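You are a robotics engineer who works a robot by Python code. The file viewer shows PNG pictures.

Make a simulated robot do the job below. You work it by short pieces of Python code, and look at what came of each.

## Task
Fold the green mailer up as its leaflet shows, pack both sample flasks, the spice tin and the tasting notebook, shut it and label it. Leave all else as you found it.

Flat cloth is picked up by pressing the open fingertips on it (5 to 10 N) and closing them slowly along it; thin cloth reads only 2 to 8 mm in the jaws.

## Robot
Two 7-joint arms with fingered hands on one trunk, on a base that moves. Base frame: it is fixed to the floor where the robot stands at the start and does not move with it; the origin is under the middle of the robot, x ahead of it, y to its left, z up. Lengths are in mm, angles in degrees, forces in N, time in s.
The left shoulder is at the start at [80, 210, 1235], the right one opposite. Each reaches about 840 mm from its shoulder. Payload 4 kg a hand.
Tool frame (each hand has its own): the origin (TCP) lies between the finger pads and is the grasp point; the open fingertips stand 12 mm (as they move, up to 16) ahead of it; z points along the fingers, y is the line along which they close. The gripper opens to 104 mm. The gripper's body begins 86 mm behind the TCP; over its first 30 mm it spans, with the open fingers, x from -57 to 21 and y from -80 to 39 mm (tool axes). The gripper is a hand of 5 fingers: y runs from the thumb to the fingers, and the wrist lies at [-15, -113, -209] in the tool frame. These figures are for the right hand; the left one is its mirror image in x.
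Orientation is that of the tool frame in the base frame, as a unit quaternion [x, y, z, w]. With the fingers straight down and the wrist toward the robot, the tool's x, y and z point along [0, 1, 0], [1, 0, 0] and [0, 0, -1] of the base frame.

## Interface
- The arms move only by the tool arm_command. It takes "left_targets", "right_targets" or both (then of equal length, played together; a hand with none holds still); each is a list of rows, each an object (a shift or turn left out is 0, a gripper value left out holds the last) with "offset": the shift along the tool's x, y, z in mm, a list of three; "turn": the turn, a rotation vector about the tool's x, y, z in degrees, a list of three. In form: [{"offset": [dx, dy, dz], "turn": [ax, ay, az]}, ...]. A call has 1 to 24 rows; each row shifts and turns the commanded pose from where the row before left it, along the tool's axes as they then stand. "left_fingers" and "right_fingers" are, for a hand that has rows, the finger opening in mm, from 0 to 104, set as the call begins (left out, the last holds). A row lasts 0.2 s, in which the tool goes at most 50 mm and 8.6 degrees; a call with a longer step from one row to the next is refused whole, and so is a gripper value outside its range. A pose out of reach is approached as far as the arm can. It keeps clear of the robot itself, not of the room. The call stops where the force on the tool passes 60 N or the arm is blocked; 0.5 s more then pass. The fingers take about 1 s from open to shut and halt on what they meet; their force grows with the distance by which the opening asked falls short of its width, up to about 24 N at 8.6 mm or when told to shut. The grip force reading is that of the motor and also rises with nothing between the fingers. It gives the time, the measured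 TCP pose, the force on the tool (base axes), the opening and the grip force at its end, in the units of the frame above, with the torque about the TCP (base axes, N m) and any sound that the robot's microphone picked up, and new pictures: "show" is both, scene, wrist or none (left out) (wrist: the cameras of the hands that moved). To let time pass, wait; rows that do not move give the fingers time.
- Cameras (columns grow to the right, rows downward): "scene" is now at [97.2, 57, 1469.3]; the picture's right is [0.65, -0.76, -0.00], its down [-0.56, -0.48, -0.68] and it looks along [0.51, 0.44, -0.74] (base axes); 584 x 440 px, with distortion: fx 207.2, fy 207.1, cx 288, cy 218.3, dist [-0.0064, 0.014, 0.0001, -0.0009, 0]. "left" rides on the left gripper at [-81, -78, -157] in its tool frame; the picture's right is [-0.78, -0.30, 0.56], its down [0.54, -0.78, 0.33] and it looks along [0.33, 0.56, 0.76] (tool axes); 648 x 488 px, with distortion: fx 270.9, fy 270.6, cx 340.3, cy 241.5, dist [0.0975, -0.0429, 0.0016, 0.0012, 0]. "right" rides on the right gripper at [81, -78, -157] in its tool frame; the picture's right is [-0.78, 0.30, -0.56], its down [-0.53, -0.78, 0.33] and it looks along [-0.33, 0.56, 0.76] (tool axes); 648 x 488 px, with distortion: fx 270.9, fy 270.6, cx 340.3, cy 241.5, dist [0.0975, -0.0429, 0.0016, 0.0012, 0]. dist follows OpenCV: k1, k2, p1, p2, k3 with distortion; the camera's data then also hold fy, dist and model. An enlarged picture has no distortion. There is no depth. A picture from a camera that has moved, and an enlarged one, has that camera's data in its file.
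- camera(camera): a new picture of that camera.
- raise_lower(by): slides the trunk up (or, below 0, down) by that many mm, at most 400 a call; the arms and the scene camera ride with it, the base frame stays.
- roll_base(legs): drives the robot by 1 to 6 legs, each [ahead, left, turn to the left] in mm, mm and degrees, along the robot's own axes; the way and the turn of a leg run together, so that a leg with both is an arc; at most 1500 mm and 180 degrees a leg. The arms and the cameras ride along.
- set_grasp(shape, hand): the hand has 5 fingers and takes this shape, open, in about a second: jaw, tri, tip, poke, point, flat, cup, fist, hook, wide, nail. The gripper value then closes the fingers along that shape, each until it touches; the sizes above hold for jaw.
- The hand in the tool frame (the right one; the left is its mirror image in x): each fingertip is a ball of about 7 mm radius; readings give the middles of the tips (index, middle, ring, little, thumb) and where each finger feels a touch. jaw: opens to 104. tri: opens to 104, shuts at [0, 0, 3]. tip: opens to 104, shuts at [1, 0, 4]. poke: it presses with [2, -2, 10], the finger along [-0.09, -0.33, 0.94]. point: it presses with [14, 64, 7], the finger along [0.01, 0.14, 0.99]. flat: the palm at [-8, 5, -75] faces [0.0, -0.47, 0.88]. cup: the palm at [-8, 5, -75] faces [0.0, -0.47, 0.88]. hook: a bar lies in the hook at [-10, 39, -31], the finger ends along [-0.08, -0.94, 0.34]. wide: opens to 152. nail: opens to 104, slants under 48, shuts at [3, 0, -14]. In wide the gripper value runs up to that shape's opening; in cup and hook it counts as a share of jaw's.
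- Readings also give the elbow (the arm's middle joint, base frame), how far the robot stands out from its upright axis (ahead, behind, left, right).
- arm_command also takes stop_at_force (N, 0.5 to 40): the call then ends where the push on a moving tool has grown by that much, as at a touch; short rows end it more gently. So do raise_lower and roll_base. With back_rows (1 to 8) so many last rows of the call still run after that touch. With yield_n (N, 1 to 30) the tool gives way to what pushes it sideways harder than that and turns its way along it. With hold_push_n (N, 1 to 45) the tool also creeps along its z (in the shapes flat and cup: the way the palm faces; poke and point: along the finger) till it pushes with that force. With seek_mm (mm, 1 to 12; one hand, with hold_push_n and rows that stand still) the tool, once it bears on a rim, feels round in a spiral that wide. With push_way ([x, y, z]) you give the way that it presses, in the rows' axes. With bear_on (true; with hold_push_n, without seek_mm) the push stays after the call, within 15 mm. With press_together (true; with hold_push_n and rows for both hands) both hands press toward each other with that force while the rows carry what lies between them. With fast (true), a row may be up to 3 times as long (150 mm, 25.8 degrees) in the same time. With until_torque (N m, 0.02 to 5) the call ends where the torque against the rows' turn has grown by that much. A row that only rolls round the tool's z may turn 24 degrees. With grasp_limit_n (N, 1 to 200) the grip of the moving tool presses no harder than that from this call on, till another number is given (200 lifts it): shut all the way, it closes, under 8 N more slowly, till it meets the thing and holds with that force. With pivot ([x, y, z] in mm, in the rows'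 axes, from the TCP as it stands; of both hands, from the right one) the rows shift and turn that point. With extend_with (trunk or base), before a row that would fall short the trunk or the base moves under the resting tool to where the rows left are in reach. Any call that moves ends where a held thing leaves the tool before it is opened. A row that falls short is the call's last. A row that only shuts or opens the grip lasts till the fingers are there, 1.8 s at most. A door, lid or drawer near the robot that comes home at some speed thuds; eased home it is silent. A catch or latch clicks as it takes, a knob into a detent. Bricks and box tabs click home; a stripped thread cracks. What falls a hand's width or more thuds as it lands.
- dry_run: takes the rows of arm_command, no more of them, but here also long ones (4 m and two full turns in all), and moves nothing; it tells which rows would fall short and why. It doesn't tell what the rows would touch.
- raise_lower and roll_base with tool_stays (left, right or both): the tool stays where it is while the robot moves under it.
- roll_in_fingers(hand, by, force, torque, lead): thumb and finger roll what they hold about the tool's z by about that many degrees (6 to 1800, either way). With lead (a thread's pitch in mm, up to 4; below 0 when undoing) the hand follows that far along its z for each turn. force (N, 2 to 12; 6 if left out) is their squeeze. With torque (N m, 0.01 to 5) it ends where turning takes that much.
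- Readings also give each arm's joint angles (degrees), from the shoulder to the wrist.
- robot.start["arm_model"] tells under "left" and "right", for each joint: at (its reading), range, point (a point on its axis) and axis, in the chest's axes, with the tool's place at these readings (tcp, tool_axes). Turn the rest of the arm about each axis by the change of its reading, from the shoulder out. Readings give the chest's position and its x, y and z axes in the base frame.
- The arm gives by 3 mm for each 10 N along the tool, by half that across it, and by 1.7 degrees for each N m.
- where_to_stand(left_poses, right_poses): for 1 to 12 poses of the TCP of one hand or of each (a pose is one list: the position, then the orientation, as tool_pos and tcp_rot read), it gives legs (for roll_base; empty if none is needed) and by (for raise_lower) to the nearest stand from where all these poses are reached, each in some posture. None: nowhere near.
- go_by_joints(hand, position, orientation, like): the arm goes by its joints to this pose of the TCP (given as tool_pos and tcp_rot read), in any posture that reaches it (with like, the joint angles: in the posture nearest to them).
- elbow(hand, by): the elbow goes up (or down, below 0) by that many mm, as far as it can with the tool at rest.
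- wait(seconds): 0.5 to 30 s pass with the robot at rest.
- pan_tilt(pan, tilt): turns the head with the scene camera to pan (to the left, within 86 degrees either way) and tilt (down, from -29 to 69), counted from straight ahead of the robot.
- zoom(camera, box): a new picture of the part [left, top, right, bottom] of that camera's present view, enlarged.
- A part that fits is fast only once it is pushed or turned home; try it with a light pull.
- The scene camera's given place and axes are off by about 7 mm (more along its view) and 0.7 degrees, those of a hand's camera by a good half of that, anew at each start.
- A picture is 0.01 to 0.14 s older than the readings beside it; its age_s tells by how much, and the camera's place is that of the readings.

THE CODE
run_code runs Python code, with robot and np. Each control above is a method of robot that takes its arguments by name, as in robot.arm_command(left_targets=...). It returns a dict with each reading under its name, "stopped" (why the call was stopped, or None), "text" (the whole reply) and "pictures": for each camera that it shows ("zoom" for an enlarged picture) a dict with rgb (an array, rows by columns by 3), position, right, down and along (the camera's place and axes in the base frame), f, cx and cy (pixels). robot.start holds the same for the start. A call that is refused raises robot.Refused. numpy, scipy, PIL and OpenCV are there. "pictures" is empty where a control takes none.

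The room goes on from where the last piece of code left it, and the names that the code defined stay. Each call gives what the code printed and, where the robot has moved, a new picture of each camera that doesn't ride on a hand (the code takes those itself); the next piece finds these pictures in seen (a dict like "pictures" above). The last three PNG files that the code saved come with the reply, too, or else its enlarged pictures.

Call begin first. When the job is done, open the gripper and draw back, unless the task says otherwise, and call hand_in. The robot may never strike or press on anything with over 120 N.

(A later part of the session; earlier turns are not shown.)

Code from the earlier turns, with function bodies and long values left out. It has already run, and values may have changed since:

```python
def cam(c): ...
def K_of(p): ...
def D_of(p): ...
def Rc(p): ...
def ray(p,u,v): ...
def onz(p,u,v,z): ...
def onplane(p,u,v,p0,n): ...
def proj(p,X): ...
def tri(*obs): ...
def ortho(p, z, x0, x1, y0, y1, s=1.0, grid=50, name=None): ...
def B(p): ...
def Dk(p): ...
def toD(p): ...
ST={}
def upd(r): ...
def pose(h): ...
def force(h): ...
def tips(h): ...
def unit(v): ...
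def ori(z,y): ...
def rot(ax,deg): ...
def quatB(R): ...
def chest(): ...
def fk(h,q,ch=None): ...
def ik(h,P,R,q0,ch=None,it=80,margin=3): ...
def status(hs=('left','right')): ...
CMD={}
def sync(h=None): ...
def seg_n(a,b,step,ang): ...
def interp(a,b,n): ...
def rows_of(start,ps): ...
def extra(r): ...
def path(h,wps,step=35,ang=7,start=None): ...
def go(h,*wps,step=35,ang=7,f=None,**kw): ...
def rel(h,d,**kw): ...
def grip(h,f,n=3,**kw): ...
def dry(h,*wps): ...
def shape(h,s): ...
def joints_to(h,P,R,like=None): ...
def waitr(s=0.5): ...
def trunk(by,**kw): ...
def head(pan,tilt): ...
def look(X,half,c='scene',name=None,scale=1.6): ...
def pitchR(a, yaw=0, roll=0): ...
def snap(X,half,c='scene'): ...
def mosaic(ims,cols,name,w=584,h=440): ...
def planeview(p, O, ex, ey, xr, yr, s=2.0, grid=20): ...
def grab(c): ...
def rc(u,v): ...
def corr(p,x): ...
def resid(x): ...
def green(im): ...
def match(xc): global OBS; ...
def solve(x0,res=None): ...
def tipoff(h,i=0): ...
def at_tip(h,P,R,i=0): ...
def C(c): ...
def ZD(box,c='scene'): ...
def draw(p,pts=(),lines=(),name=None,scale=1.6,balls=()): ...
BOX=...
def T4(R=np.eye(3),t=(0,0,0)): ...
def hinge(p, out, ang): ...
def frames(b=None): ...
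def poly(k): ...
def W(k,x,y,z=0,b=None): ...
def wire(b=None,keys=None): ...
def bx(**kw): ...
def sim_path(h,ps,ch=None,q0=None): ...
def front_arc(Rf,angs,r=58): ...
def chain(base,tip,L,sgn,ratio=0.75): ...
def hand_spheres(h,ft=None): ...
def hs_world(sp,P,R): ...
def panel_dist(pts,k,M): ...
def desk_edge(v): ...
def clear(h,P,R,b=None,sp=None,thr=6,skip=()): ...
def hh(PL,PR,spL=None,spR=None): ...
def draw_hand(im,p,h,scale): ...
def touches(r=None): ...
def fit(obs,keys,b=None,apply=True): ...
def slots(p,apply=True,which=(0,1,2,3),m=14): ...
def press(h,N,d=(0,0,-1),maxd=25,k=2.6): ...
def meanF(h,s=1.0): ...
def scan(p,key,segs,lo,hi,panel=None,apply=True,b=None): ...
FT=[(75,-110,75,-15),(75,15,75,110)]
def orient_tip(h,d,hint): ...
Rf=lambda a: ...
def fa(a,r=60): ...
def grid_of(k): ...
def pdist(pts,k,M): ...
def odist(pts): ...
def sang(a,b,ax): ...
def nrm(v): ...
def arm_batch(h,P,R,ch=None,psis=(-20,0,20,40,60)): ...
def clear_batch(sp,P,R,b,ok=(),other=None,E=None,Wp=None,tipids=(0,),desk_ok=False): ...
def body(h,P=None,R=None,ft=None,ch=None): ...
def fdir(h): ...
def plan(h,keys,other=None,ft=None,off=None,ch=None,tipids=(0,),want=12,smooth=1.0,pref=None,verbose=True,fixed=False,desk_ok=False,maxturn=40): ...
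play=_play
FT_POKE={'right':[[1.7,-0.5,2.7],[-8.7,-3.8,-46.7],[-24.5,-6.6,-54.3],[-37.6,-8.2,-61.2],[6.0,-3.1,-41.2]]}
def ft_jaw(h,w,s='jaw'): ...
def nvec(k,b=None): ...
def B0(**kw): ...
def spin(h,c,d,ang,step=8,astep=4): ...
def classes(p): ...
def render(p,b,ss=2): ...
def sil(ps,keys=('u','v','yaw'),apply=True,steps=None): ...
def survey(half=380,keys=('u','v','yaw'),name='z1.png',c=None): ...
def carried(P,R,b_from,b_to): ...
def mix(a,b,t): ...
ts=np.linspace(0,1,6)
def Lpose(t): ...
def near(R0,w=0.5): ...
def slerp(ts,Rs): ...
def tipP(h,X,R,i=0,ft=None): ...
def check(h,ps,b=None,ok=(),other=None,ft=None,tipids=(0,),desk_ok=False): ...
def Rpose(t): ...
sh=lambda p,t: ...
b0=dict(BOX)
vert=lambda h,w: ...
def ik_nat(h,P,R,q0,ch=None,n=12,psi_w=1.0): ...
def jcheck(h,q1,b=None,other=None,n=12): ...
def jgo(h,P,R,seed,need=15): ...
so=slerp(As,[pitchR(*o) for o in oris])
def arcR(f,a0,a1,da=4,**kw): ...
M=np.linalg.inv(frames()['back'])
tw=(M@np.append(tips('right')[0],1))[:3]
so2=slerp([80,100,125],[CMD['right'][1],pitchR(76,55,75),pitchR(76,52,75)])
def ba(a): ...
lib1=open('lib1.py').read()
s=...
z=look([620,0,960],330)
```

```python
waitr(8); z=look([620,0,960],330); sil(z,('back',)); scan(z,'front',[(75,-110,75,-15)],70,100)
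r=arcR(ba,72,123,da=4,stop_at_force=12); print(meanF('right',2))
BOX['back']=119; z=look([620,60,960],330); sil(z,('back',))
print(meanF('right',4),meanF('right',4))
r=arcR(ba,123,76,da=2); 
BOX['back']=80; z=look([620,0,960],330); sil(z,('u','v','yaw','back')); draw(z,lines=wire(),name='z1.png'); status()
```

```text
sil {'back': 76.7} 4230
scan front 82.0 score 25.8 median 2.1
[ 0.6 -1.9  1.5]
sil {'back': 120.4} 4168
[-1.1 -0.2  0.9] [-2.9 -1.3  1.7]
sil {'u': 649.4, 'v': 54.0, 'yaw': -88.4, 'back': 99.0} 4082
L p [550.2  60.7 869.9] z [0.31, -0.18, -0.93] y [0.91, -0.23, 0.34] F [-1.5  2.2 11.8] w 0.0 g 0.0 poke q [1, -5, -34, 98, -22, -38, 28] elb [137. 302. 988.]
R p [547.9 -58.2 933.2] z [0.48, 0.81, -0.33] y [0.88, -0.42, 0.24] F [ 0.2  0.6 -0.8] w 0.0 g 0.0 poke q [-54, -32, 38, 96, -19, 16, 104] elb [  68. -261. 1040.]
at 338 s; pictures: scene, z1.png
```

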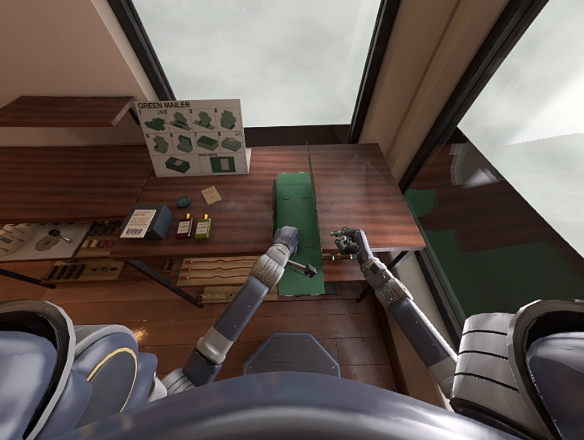

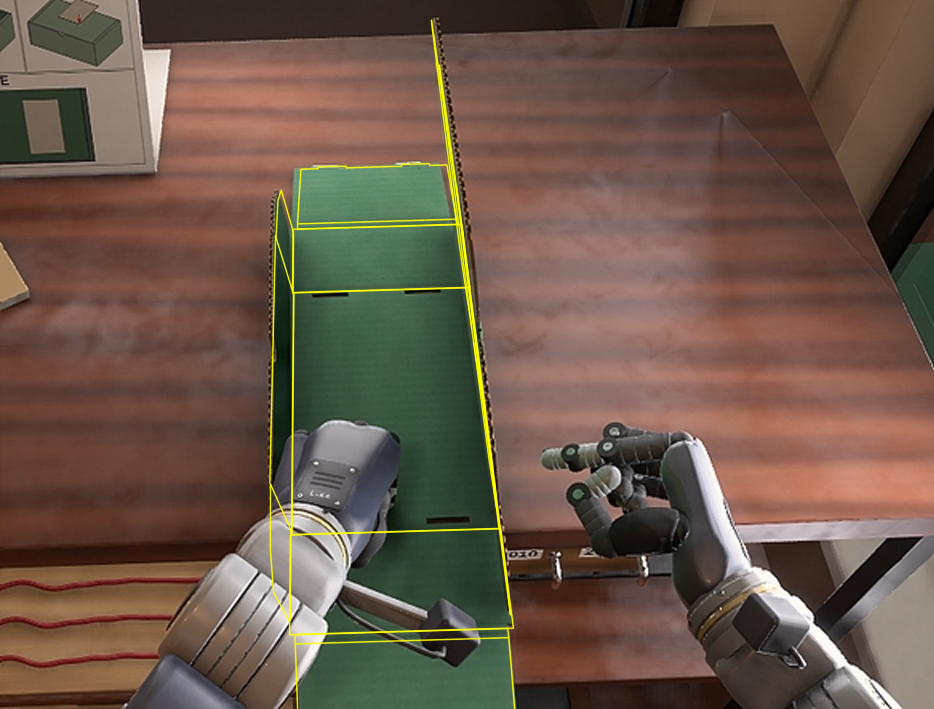

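```python
TT=[(69,-80,69,80)]
def backang(name=None):
    z=look([640,0,1000],300); a=scan(z,'back',TT,60,130,panel='tuck'); 
    if name: draw(z,lines=wire(),name=name)
    return a
BOX.update(u=650,v=55.6,yaw=-87.8)
backang(); print(ST['time_s'])
go('right',([500,-130,1000],pitchR(80,45,80)),quiet=True); status(['right'])
backang(); print(ST['time_s'])
jgo('right',[520,-150,1060],pitchR(30,40,20),[-15,-10,20,115,40,-60,-40])
backang(); print(ST['time_s'])
waitr(20); backang('z1.png'); print(ST['time_s'])
```

```text
scan back 97.5 score 14.5 median 4.0
337.7
R p [ 500.8 -129.6  997.2] z [0.7, 0.69, -0.17] y [0.71, -0.68, 0.17] F [-0.4  0.7 -0.1] w 0.0 g 0.2 poke q [-25, -42, 24, 111, -10, 18, 101] elb [ -18. -210. 1075.]
scan back 97.5 score 14.3 median 4.0
339.1
joint path right min clr 99.0 elbow v min -213.0 q1 [  0.   3.  38. 126.  54. -88. -35.]
R p [ 520.  -150.6 1059.2] z [0.38, 0.32, -0.87] y [0.84, 0.26, 0.47] F [-0.1 -0.1  0.1] w 0.0 g 0.0 poke q [-69, -56, 76, 126, 72, -36, -8] elb [  70. -354. 1119.]
scan back 97.5 score 14.4 median 4.0
341.7
scan back 97.5 score 14.6 median 4.0
361.7
at 362 s; pictures: scene, z1.png
```

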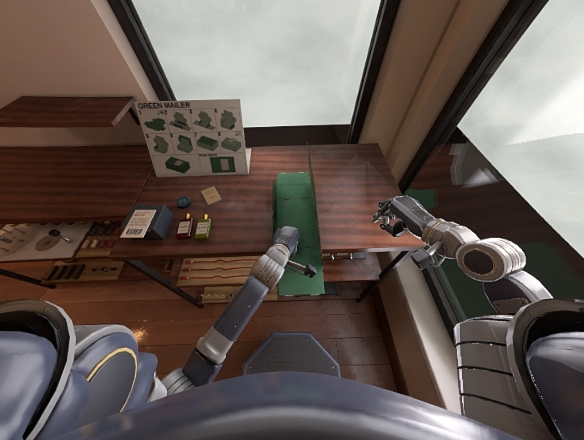

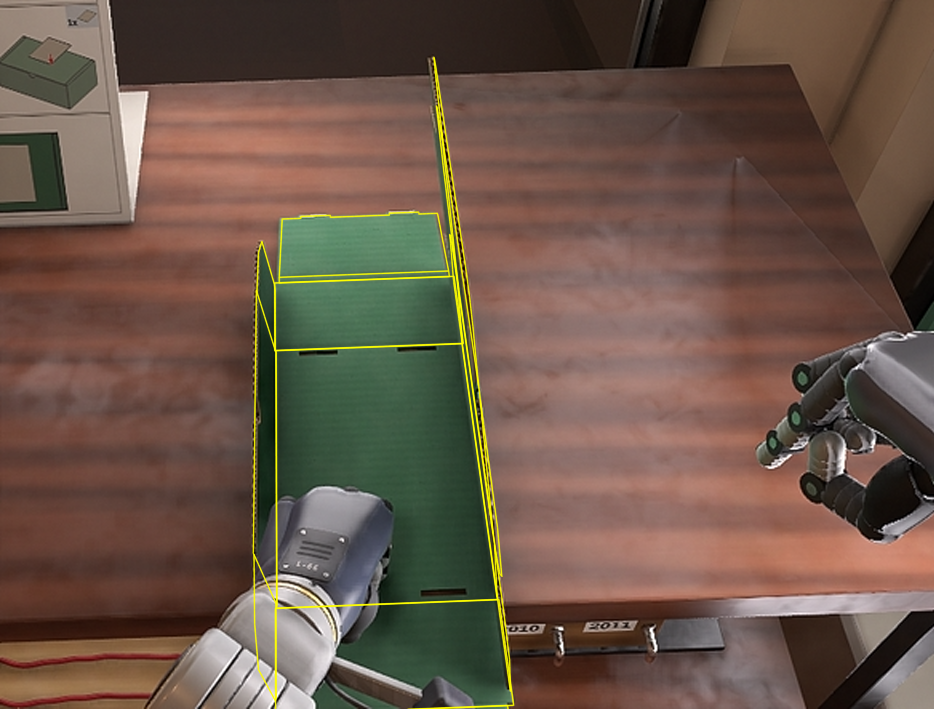

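```python
def elbow(h,by):
    r=upd(robot.elbow(hand=h,by=by)); sync(h); print('elbow',h,Dk(ST[h+'_elbow']),np.round(ST[h+'_joint angles']),r['stopped'])
elbow('right',-150); print(ST['stands out'])
b0=dict(BOX)
keys=[]
for a in (104,97,80,68):
    b=B0(back=min(a,97.5)); keys.append((W('tuck',52,-60,9,B0(back=a)),b,('tuck',),None))
Rs=plan('right',keys,other=body('left'),ft=FT_POKE['right'],want=12,pref=near(CMD['right'][1],0.5),q5=(-100,130))
```

```text
elbow right [ 165.8 -130.8  982.8] [-91.  -3. 128. 126.  57. -85. -33.] None
[486.0, 270.0, 285.0, 400.0]
cost 2.2
   [ 590.   56. 1125.] (50, -30, -30) clr 22.6 arm 0.2 q [-63. -82.  24.] E [257. -95. 995.]
   [ 591.   24. 1133.] (50, -45, -45) clr 11.0 arm 0.3 q [-62. -90.  10.] E [ 277.  -80. 1003.]
   [ 594.  -58. 1135.] (50, -45, -45) clr 14.1 arm 0.3 q [-52. -86.   6.] E [ 262. -136.  994.]
   [ 596. -115. 1122.] (50, -45, -45) clr 14.1 arm 0.2 q [-48. -66.  -8.] E [191. -93. 985.]
at 364 s; pictures: scene
```

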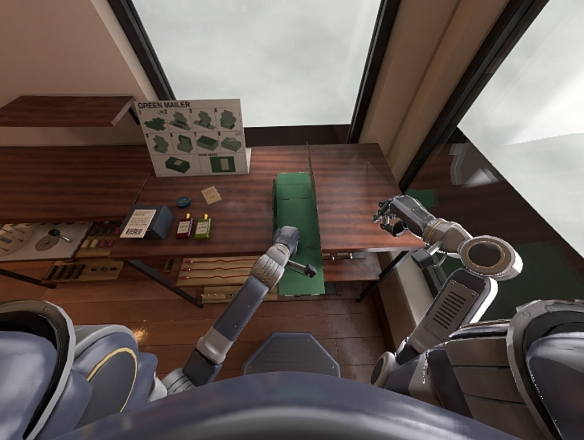

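```python
go('right',([530,-120,1110],pitchR(40,15,5)),quiet=True,chunk=3); status(['right'])
go('right',([560,-90,1180],pitchR(48,-15,-20)),quiet=True,chunk=3); status(['right'])
```

```text
R p [ 530.9 -121.4 1110.7] z [0.62, 0.17, -0.77] y [0.76, 0.11, 0.64] F [-1.3  0.4 -1.4] w 0.0 g 0.0 poke q [-89, 23, 120, 139, 37, -75, -44] elb [ 167.   -1. 1010.]
R p [ 561.7  -90.1 1182.3] z [0.72, -0.19, -0.67] y [0.7, 0.17, 0.7] F [-0.1 -0.9 -0.7] w 0.0 g 0.0 poke q [-91, 35, 85, 141, -15, -55, -40] elb [ 157.   44. 1041.]
at 367 s; pictures: scene
```

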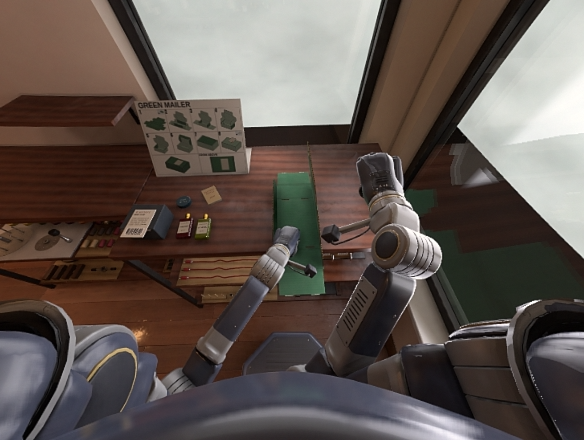

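```python
P,R=pose('right')
q,e,pts=ik('right',P,R,[-10,15,0,135,-20,-70,0]); print(q,e,pts[3])
jcheck('right',q,other=body('left'))
r=joints_to('right',P+[0,-15,0],R,like=q); status(['right']); print(r['text'][-400:])
```

```text
[-13.2   6.8  -4.  140.5 -21.9 -66.3  -2.6] 0.0831329419785252 [ 194.7 -128.5  983.9]
joint path right min clr 99.0 elbow v min -129.0 q1 [-13.   7.  -4. 141. -22. -66.  -3.]
R p [ 562.6 -105.6 1181.2] z [0.72, -0.19, -0.67] y [0.7, 0.16, 0.7] F [0.3 0.6 0.5] w 0.0 g 0.0 poke q [62, 76, -101, 142, -10, -83, 70] elb [ 299. -397. 1217.]
5, -41.0]]
right_joint angles: [62.4, 75.8, -100.9, 141.6, -10.2, -83.2, 70.3]
right_elbow: [418.8, -267.5, 1217.2]
trunk travel left (down, up): [-660.0, 180.0]
robot x, y, heading: [64.6, 111.4, 20.3]
stands out: [486.0, 270.0, 284.0, 540.0]
chest position: [66.2, 111.6, 1286.8]
chest axes: [[0.9368, 0.3499, -0.0002], [-0.3499, 0.9368, 0.0006], [0.0004, -0.0005, 1.0]]
head pan, tilt: [0.1, 54.9]
at 373 s; pictures: scene
```

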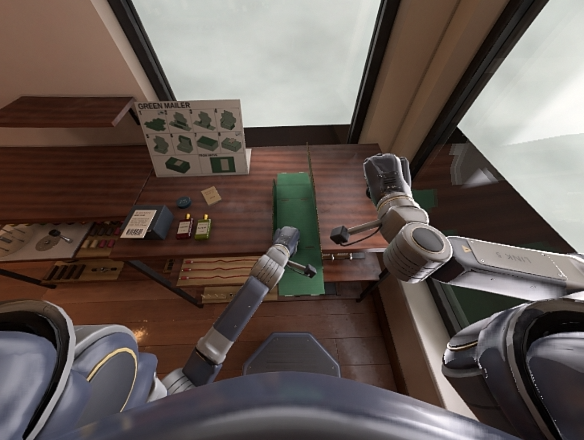

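```python
elbow('right',-200); print(ST['stands out'])
rel('left',[0,0,40],quiet=True); sync('left')
def base(ahead,left,turn=0,**kw):
    r=upd(robot.roll_base(legs=[[ahead,left,turn]],**kw)); sync(); print('base',r['stopped'],chest()[0],ST['robot x, y, heading']); return r
base(-20,70,tool_stays='both'); status(); print(ST['stands out'])
```

```text
elbow right [ 225.3 -265.8 1021.9] [ 63.  29. -83. 142. -16. -73.  22.] None
[486.0, 270.0, 285.0, 415.0]
base None [  83.6  150.5 1283.1] [24.3, 169.9, 20.5]
L p [550.9  59.7 902.2] z [0.3, -0.17, -0.94] y [0.91, -0.24, 0.33] F [0.1 0.1 0.3] w 0.0 g 0.1 poke q [-9, 11, -41, 92, -26, -53, 46] elb [202. 367. 984.]
R p [ 562.3 -106.9 1180.4] z [0.72, -0.18, -0.67] y [0.69, 0.17, 0.7] F [-1.1  0.4 -0.2] w 0.0 g 0.1 poke q [83, 34, -80, 138, 6, -58, 16] elb [ 161. -227. 1033.]
[506.0, 270.0, 283.0, 451.0]
at 378 s; pictures: scene
```

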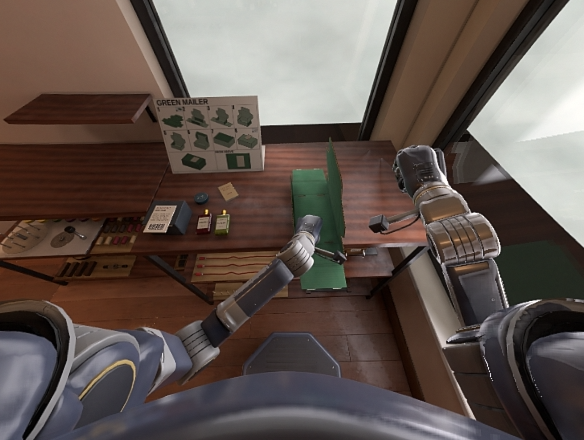

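```python
head(-10,55)
z=look([620,20,960],330); sil(z,('u','v','yaw')); backang(); draw(z,lines=wire(),name='z1.png'); b0=dict(BOX)
press('left',8,maxd=40)
keys=[]
for a in (104,97,80,68):
    b=B0(back=min(a,97.5)); keys.append((W('tuck',54,-30,9,B0(back=a)),b,('tuck',),None))
Rs=plan('right',keys,other=body('left'),ft=FT_POKE['right'],want=10,pref=near(CMD['right'][1],1.0),q5=(-100,130),fixed=True)
X=keys[0][0]; w=[tipP('right',[X[0],-80,1200],Rs[0]),tipP('right',X+[0,0,70],Rs[0]),tipP('right',X,Rs[0])]
check('right',path('right',w),other=body('left'))
```

```text
sil {'u': 652.4, 'v': 57.7, 'yaw': -87.7} 3745
scan back 97.0 score 13.8 median 3.9
  STOPPED: stopped in row 18 (left hand): the force on the tool changed by as much as was asked; the commanded pose now lies on the row's line, as far along as the tool got
press left 6.5 [549.   59.7 870.8] [551.3  61.6 868.1]
cost 0.6
   [ 622.   60. 1127.] (40, -30, -30) clr 21.1 arm 0.1 q [-39. -84.  16.] E [ 280.  -50. 1007.]
   [ 624.   27. 1135.] (40, -30, -30) clr 8.2 arm 0.1 q [-33. -84.  13.] E [ 280.  -69. 1007.]
   [ 627.  -55. 1137.] (40, -30, -30) clr 11.1 arm 0.1 q [-22. -73.  -9.] E [244. -33. 995.]
   [ 629. -112. 1124.] (40, -30, -30) clr 12.1 arm 0.1 q [-10. -69. -13.] E [233. -66. 990.]
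check right min clr 22.5 at 8 of 9 ik err 0.1 q end [ 21.  53. -75. 112. -18. -97.  47.] elbow v min -248.0
at 388 s; pictures: scene, z1.png
```

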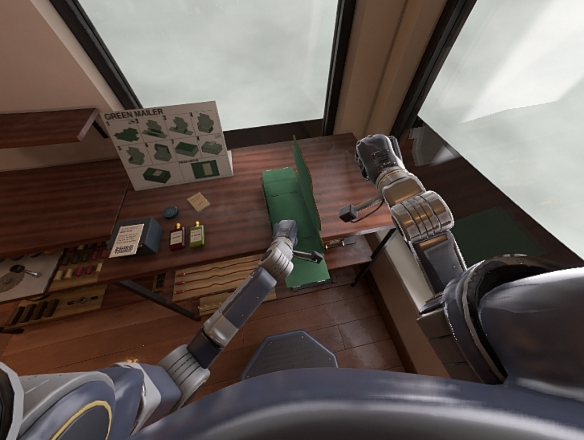

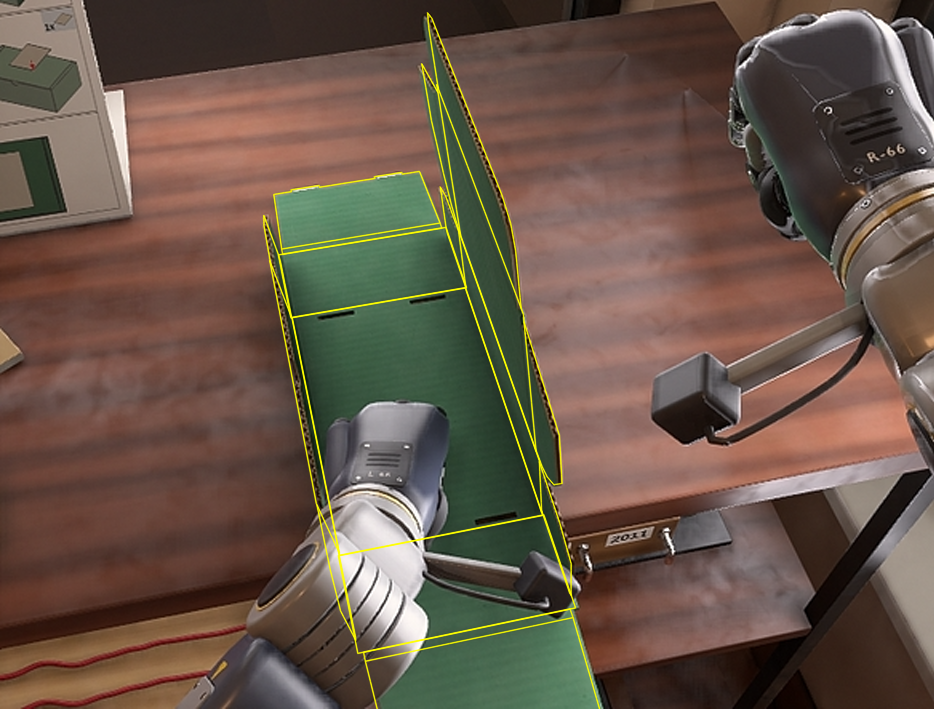

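```python
Rt=Rs[0]
go('right',*w[:2],quiet=True); elbow('right',-150); go('right',w[2],quiet=True)
def la(a): return tipP('right',W('tuck',54,-30,8,B0(back=a)),Rt)
arcR(la,104,76,da=3); waitr(2); arcR(la,76,100,da=2); status(['right'])
z=look([620,20,960],330); sil(z,('back',)); draw(z,lines=wire(),name='z1.png');
```

```text
elbow right [ 323.9  -12.  1035. ] [-19.  39. -17. 113. -37. -91.   7.] None
R p [ 622.3   40.5 1134. ] z [0.56, -0.32, -0.76] y [0.82, 0.11, 0.56] F [ 0.3 -0.   0.2] w 0.0 g 0.1 poke q [-15, 24, -17, 115, -39, -77, 13] elb [ 262.  -38. 1003.]
sil {'back': 105.0} 33815
at 404 s; pictures: scene, z1.png
```

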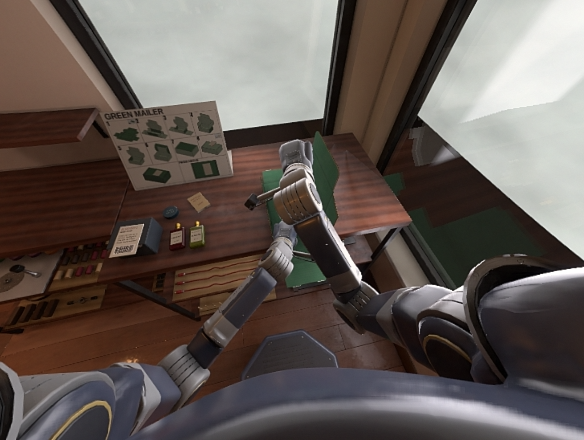

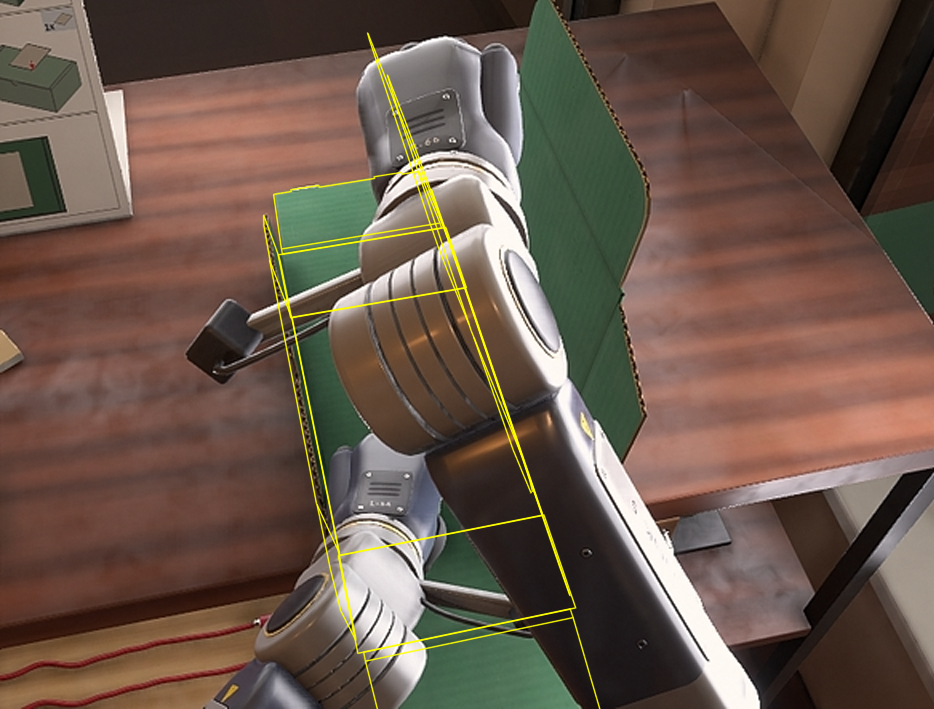

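```python
scan(z,'back',[(69,-80,69,80)],60,130,panel='tuck'); sil(z,('back',)); draw(z,lines=wire(),name='z1.png');
```

```text
scan back 104.0 score 16.5 median 4.5
sil {'back': 104.7} 33816
at 404 s; pictures: z1.png
```

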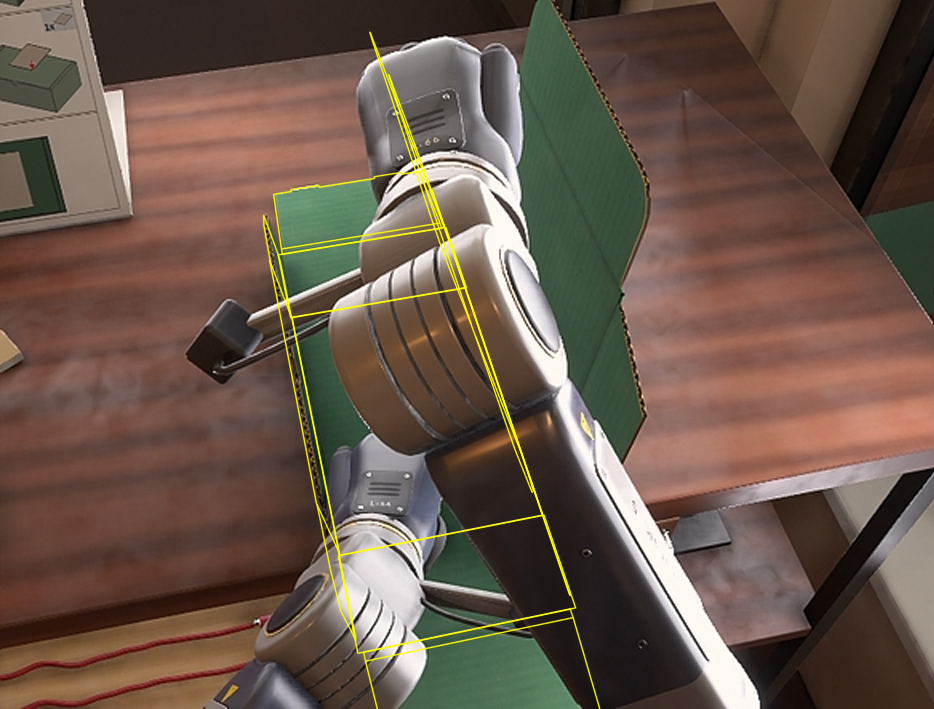

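```python
scan(z,'back',[(69,-80,69,80)],60,92,panel='tuck'); sil(z,('back',)); draw(z,lines=wire(),name='z1.png');
waitr(3); z=look([620,20,960],330); sil(z,('back',))
```

```text
scan back 81.5 score 13.5 median 3.0
sil {'back': 82.4} 25903
sil {'back': 82.4} 25949
at 407 s; pictures: scene, z1.png
```

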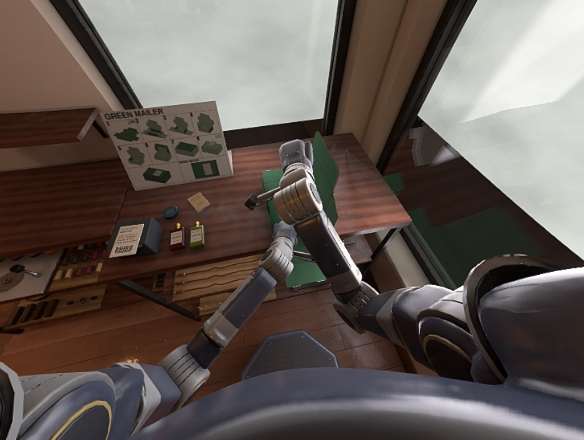

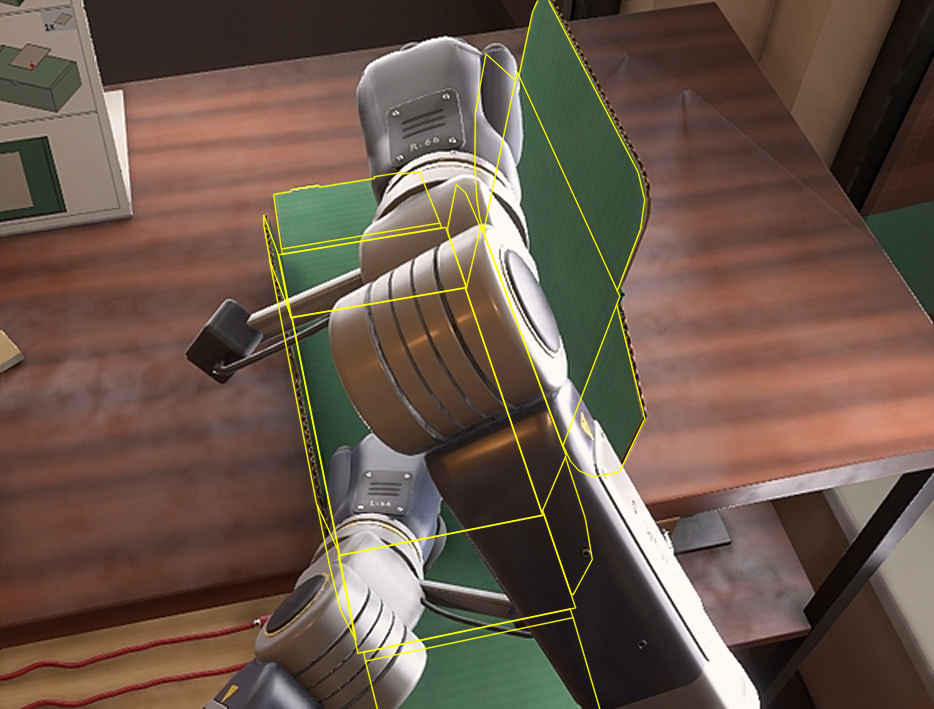

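```python
def lb(a,up=0): 
    P,R=tipP('right',W('tuck',60,-30,-8,B0(back=a)),Rt2); return P+[0,0,up],R
Rt2=pitchR(35,10,15)
BOX['back']=82
w=[(la(95)[0]+[0,0,45],Rt),lb(76,45),lb(76)]
check('right',path('right',w),other=body('left')); print(clear('right',*lb(90),b=B0(back=90),thr=8))
go('right',*w,quiet=True)
arcR(lb,76,91,da=1.5); z=look([620,20,960],330); BOX['back']=90; scan(z,'back',[(69,10,69,80)],80,98,panel='tuck')
arcR(lb,91,80,da=2); go('right',(lb(78,40)[0]+[-60,-50,0],Rt2),quiet=True); status(['right'])
z=look([620,20,960],330); scan(z,'back',[(69,-80,69,80)],80,98,panel='tuck'); draw(z,lines=wire(),name='z1.png');
```

```text
check right min clr 17.0 at 7 of 8 ik err 0.0 q end [  5.  21.   8. 120.  12. -72.  -2.] elbow v min -71.0
{('tuck', 10): -0.2, ('tuck', 0): -0.7, ('tuck', 14): -7.1}
scan back 91.0 score 14.1 median 7.0
R p [ 565.7 -134.1 1178.5] z [0.57, 0.1, -0.82] y [0.82, -0.12, 0.56] F [-0.5 -0.3  0.2] w 0.0 g 0.0 poke q [14, 26, 14, 131, 24, -89, -7] elb [ 269.  -85. 1005.]
scan back 91.0 score 13.1 median 3.3
at 415 s; pictures: scene, z1.png
```

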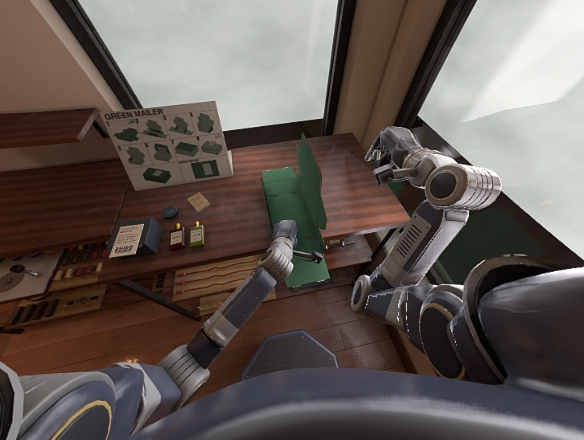

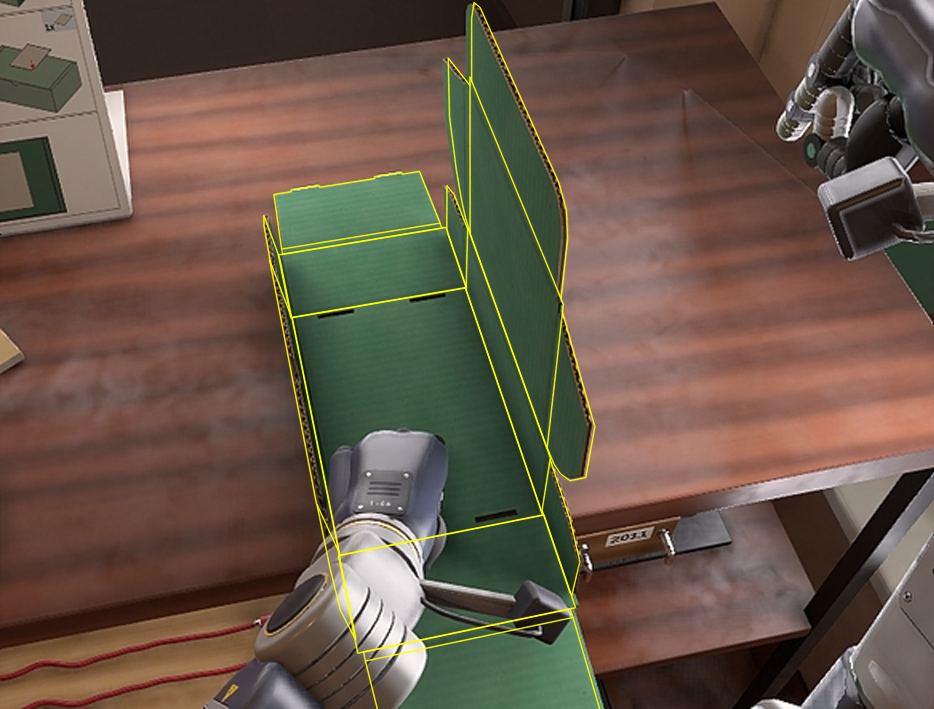

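```python
def free(h,d,**kw):
    rel(h,d,quiet=True,**kw); waitr(0.5); sync(h)
free('left',[0,0,45]); go('left',(CMD['left'][0]+[-10,25,70],None),quiet=True)
go('left',([600,190,1030],pitchR(5,-70)),quiet=True); shape('left','jaw')
base(60,0,tool_stays='both')
z=look([640,60,900],330); sil(z,('u','v','yaw')); slots(z); scan(z,'front',FT,70,100); draw(z,lines=wire(),name='z1.png')
bA=dict(BOX); bB=bx(u=610,v=58,yaw=0)
XL=W('front',56,-32,0); Rg=pitchR(90-BOX['front']-3,BOX['yaw']); PL=(XL+[0,0,1],Rg); print(XL)
ftL=ft_jaw('left',2)
def Lpose(t):
    P,R=carried(*PL,bA,mix(bA,bB,t)); return P,R
keys=[]
for t in ts:
    b=mix(bA,bB,t); keys.append((W('front',45,104,-8,b),b,('front','eFR'),None,body('left',*Lpose(t),ftL)))
Rs=plan('right',keys,ft=FT_POKE['right'],want=12,pref=near(pitchR(30,10),0.7),q5=(-100,130))
```

```text
base None [ 143.7  150.9 1283.5] [78.8, 194.2, 20.4]
sil {'u': 655.3, 'v': 59.2, 'yaw': -87.4} 3408
slots 4 {'u': 652.5, 'v': 56.1, 'yaw': -87.49} res 0.2
scan front 82.5 score 23.4 median 7.8
[680.8 141.7 915.5]
cost 5.8
   [545. 142. 904.] (50, -60, -75) clr 10.0 arm 0.1 q [-76. -79.  23.] E [184.  -6. 989.]
   [515. 106. 904.] (50, -45, -60) clr 10.3 arm 0.2 q [-83. -69.  37.] E [134. -81. 996.]
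   [498.  66. 904.] (60, -30, -45) clr 13.2 arm 0.4 q [-94. -74.  64.] E [ 162. -181. 1014.]
   [493.  24. 904.] (60, -30, -45) clr 12.5 arm 0.4 q [-98. -68.  69.] E [ 128. -204. 1036.]
   [501. -14. 904.] (60, -15, -30) clr 10.5 arm 1.0 q [-97. -74.  95.] E [ 181. -275. 1077.]
   [519. -46. 904.] (60, 0, -30) clr 10.2 arm 2.2 q [ 124.  -47. -152.] E [  35.  -12. 1051.]
at 423 s; pictures: scene, z1.png
```

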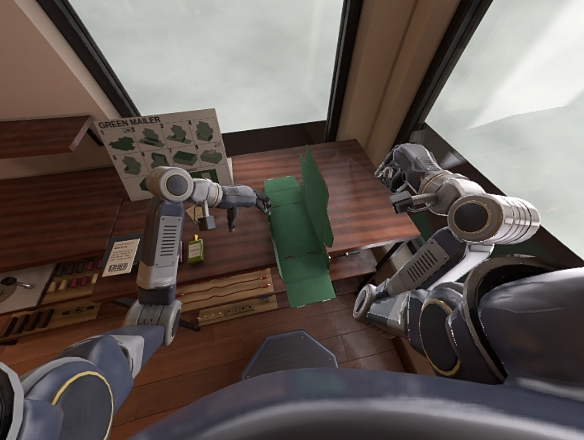

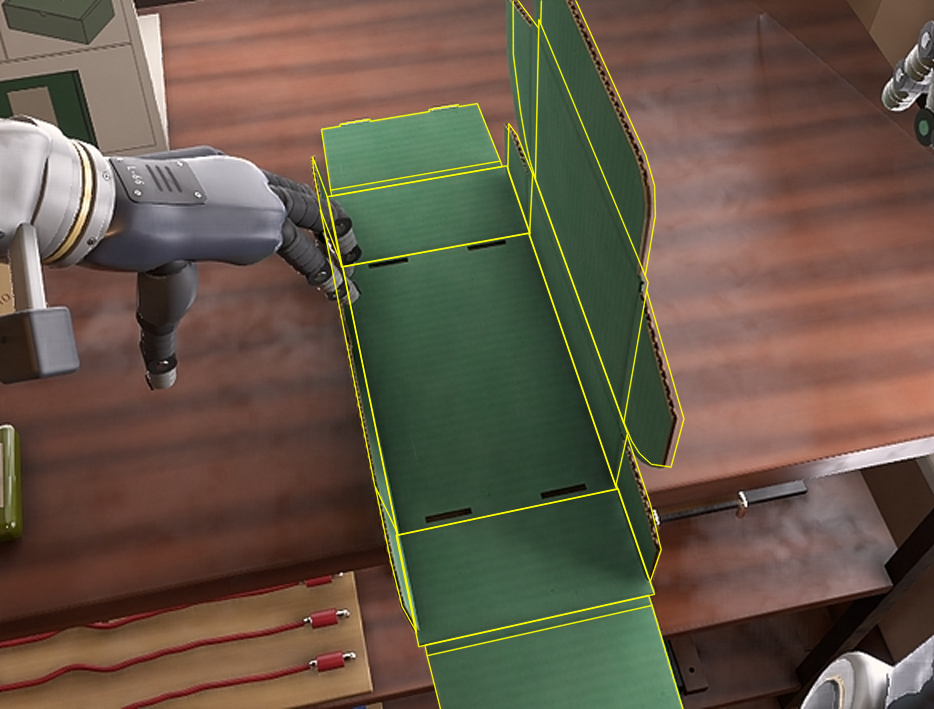

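```python
BOX['back']=91.5; bA=dict(BOX); bB=bx(u=588,v=58,yaw=0)
keys=[]
for t in ts:
    b=mix(bA,bB,t); keys.append((W('b2R',28,-80.5,-3,b),b,('b2R',),None,body('left',*Lpose(t),ftL)))
Rs=plan('right',keys,ft=FT_POKE['right'],want=9,pref=lambda G:near(pitchR(20,10),0.5)(G)+vert('right',3)(G),q5=(-100,130),desk_ok=False)
print(dry('left',(PL[0]+[0,0,60],PL[1]),PL,*[Lpose(t) for t in ts[1:]]))
```

```text
cost 0.8
   [420. 126. 857.] (20, 30, 30) clr 8.6 arm 0.2 q [-60. -53.  78.] E [  82. -172. 1041.]
   [397.  54. 857.] (20, 30, 30) clr 9.4 arm 0.3 q [-63. -37.  82.] E [  20. -197. 1107.]
   [396. -19. 857.] (20, 30, 30) clr 9.4 arm 0.3 q [ 54. -18. -48.] E [ -45.  -28. 1145.]
   [416. -85. 857.] (20, 30, 30) clr 8.5 arm 0.2 q [ 65. -34. -54.] E [ -18.  -19. 1105.]
   [ 455. -137.  857.] (20, 30, 30) clr 8.5 arm 0.1 q [ 64. -43. -47.] E [  22.  -46. 1058.]
   [ 508. -171.  857.] (20, 30, 30) clr 8.5 arm 0.1 q [ 56. -60. -50.] E [ 111.  -23. 1005.]
every row is in reach
left fingertips at the last pose, as now bent (base frame): [[495.0, 275.0, 919.0], [491.0, 292.0, 918.0], [487.0, 307.0, 922.0], [477.0, 320.0, 941.0], [384.0, 240.0, 911.0]]
at 425 s; pictures: scene
```

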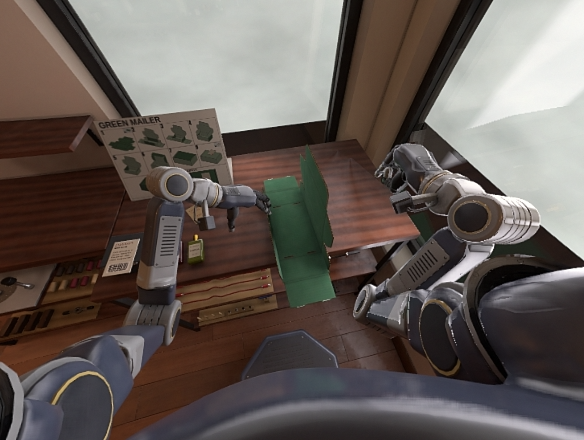

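```python
base(-55,0,tool_stays='left'); trunk(45,tool_stays='left'); status()
z=look([640,60,900],330); slots(z); bA=dict(BOX)
XL=W('front',56,-32,0); PL=(XL+[0,0,1],pitchR(3,BOX['yaw']))
Rp=pitchR(12,20,20)
def Rpose(t): return tipP('right',W('b2R',28,-80.5,-3,mix(bA,bB,t)),Rp)
X=Rpose(0)[0]
w=[([440,-110,1090],pitchR(20,15,15)),([405,-20,1030],Rp),(X+[-5,12,90],Rp),(X+[0,10,0],Rp)]
check('right',path('right',w),other=body('left')); print(dry('right',*w,*[Rpose(t) for t in ts]))
q,e,el=sim_path('right',path('right',w+[Rpose(t) for t in ts])); print(q,e,el[:,1].min(),el[:,1].max())
print([clear('right',*Rpose(t),b=mix(bA,bB,t),thr=6) for t in ts])
```

```text
base None [  89.7  150.6 1283.1] [26.9, 165.9, 20.4]
L p [ 599.8  191.3 1028.8] z [0.03, -0.08, -1.0] y [0.34, -0.94, 0.08] F [ 0.3 -0.9  0.4] w 97.1 g 0.1 jaw q [15, 37, -31, 85, 51, -87, -44] elb [ 322.  413. 1077.]
R p [ 510.2 -133.2 1223.6] z [0.57, 0.1, -0.82] y [0.82, -0.12, 0.56] F [0.5 0.7 0.4] w 0.0 g 0.1 poke q [19, 21, 19, 141, 32, -96, -8] elb [ 253.  -82. 1041.]
slots 4 {'u': 652.5, 'v': 56.1, 'yaw': -87.49} res 0.3
check right min clr 7.8 at 17 of 18 ik err 7.7 q end [  9. -28. -42. 102. -52. -41.  51.] elbow v min -72.0
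right hand would fall short: row 2, 3 (row 2: the arm would meet the robot's body; short by 91.0 mm and 6.0 degrees; another posture of the arm reaches the last pose; with extend_with the robot looks for a place from which the rows are in reach)
right fingertips at the last pose, as now bent (base frame): [[537.0, 18.0, 857.0], [530.0, 0.0, 904.0], [532.0, -17.0, 911.0], [534.0, -30.0, 915.0], [526.0, 15.0, 900.0]]
[-71.  -46.9  54.6  96.   24.9 -22.   23.6] 7.736924289518805 -270.3074518796841 -25.19130459943017
[{('b2R', 10): 0.3, ('b2R', 0): 0.9}, {('b2R', 10): -0.4, ('b2R', 0): 1.1}, {('b2R', 10): -1.0, ('b2R', 0): 1.2}, {('b2R', 10): -1.6, ('b2R', 0): 1.3}, {('b2R', 10): -2.0, ('b2R', 0): 1.3}, {('b2R', 10): -2.3, ('b2R', 0): 1.2}]
at 431 s; pictures: scene, 468_zoom.png
```

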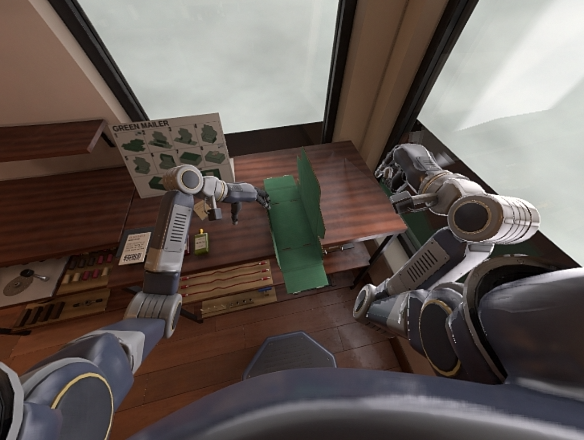

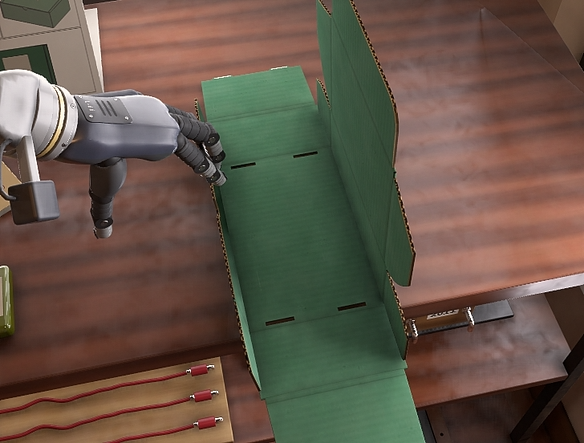

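```python
Rp=pitchR(8,10,15)
X=Rpose(0)[0]
for w in ([([500,-140,1050],pitchR(20,10,15)),([440,-110,920],Rp),([415,-60,895],Rp),([410,40,895],Rp),(X+[-5,12,35],Rp),(X+[0,10,0],Rp)],
          [([580,-100,1215],pitchR(35,0,0)),([580,70,1210],pitchR(30,0,0)),([560,110,1080],pitchR(15,0,5)),([480,135,990],Rp),(X+[0,12,35],Rp),(X+[0,10,0],Rp)]):
    check('right',path('right',w),other=body('left')); print(dry('right',*w,*[Rpose(t) for t in ts])[:260])
    q,e,el=sim_path('right',path('right',w+[Rpose(t) for t in ts])); print(q,e,el[:,1].min(),el[:,1].max())
```

```text
check right min clr 7.2 at 19 of 20 ik err 0.1 q end [ 50. -53. -49. 101. -53. -22.  19.] elbow v min -69.0
every row is in reach
right fingertips at the last pose, as now bent (base frame): [[537.0, 18.0, 857.0], [531.0, 3.0, 906.0], [532.0, -14.0, 914.0], [533.0, -26.0, 918.0], [528.0, 18.0, 901.0]]
[-17.4 -12.4  40.   98.2  26.5 -47.  -24. ] 0.12872391111104034 -86.0554293477108 121.25552996051162
check right min clr 7.2 at 21 of 22 ik err 0.0 q end [-33. -13. -20. 101. -45. -65.  69.] elbow v min -115.0
every row is in reach
right fingertips at the last pose, as now bent (base frame): [[537.0, 18.0, 857.0], [531.0, 3.0, 906.0], [532.0, -14.0, 914.0], [533.0, -26.0, 918.0], [528.0, 18.0, 900.0]]
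[-73.2 -45.2  55.7  98.2  14.2 -31.6  35.7] 0.2906338456857044 -267.6979269913039 -23.573463964626
at 433 s; pictures: scene
```

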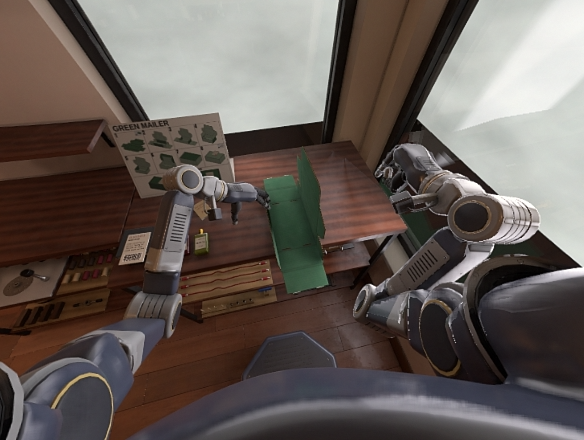

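```python
go('left',(PL[0]+[0,0,70],PL[1]),f=46,quiet=True); go('left',PL,quiet=True); grip('left',0,n=6,quiet=True); status(['left'])
w=[([500,-140,1050],pitchR(20,10,15)),([440,-110,920],Rp),([415,-60,895],Rp),([410,40,895],Rp),(X+[-5,12,35],Rp),(X+[0,10,0],Rp)]
go('right',*w,quiet=True); status(['right'])
z=look([560,60,900],330); draw(z,lines=wire(),balls=[tips('right')[0]],name='z1.png');
```

```text
L p [681.1 142.8 917. ] z [0.01, -0.05, -1.0] y [0.04, -1.0, 0.05] F [ 0.1 -0.6 -0.3] w 0.0 g 14.5 jaw q [-2, 55, -29, 31, 63, -72, -80] elb [ 401.  361. 1141.]
R p [422.3 132.4 858.9] z [0.14, 0.03, -0.99] y [0.99, -0.09, 0.14] F [-0.3  0.1 -0.6] w 0.0 g 0.1 poke q [30, -35, -52, 101, -56, -40, 43] elb [   1.   20. 1089.]
at 448 s; pictures: scene, z1.png
```

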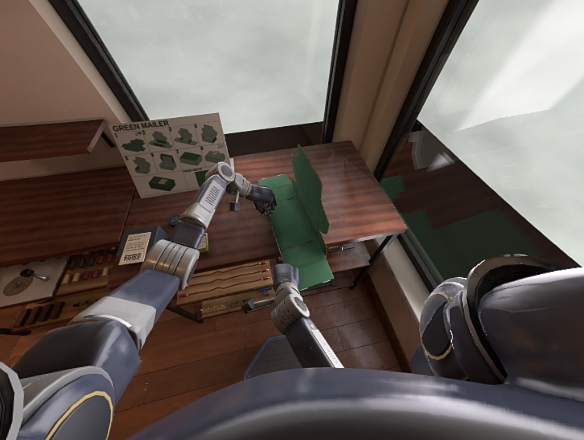

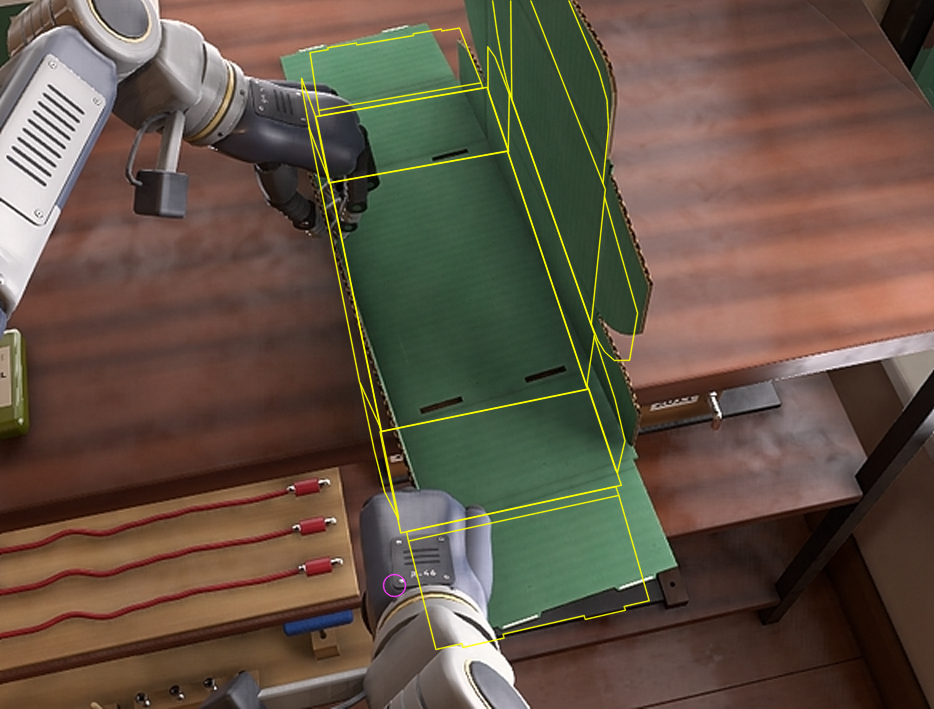

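```python
BOX.update(yaw=-81,u=660); sil(z); slots(z); scan(z,'front',[(75,20,75,110)],70,100)
bA=dict(BOX); print(np.linalg.inv(frames()['front'])@np.append(pose('left')[0],1))
PL=CMD['left']
def Lpose(t):
    P,R=carried(*PL,bA,mix(bA,bB,t)); return P,rot([0,0,1],4*min(1,t*4))@R
go('right',Rpose(0),step=8,quiet=True)
tt=np.linspace(0,0.5,17)
r=play(L=[Lpose(t) for t in tt],R=[Rpose(t) for t in tt],quiet=True,chunk=6); status()
BOX.update(mix(bA,bB,0.5)); z=survey(c=[600,40,900]); slots(z)
```

```text
sil {'u': 661.4, 'v': 58.7, 'yaw': -81.8} 1946
slots 2 {'u': 660.4, 'v': 57.4, 'yaw': -82.03} res 0.3
scan front 83.0 score 22.3 median 1.6
[ 57.5 -32.5   1.6   1. ]
L p [582.2 135.1 917. ] z [0.04, -0.03, -1.0] y [0.74, -0.67, 0.05] F [-0.3  0.2  0.3] w 0.0 g 14.0 jaw q [5, 20, -34, 85, 20, -62, -14] elb [ 253.  380. 1043.]
R p [415.1 -65.5 859.6] z [0.14, 0.03, -0.99] y [0.99, -0.09, 0.14] F [-0.5  0.3  0.2] w 0.0 g 0.0 poke q [-9, -36, 8, 113, -1, -32, 11] elb [ -26.  -87. 1100.]
sil {'u': 630.1, 'v': 56.8, 'yaw': -38.1} 5684
slots: only [((41, -112), (39.666666666666664, -112.0), 0.99)]
at 454 s; pictures: scene, z1.png
```

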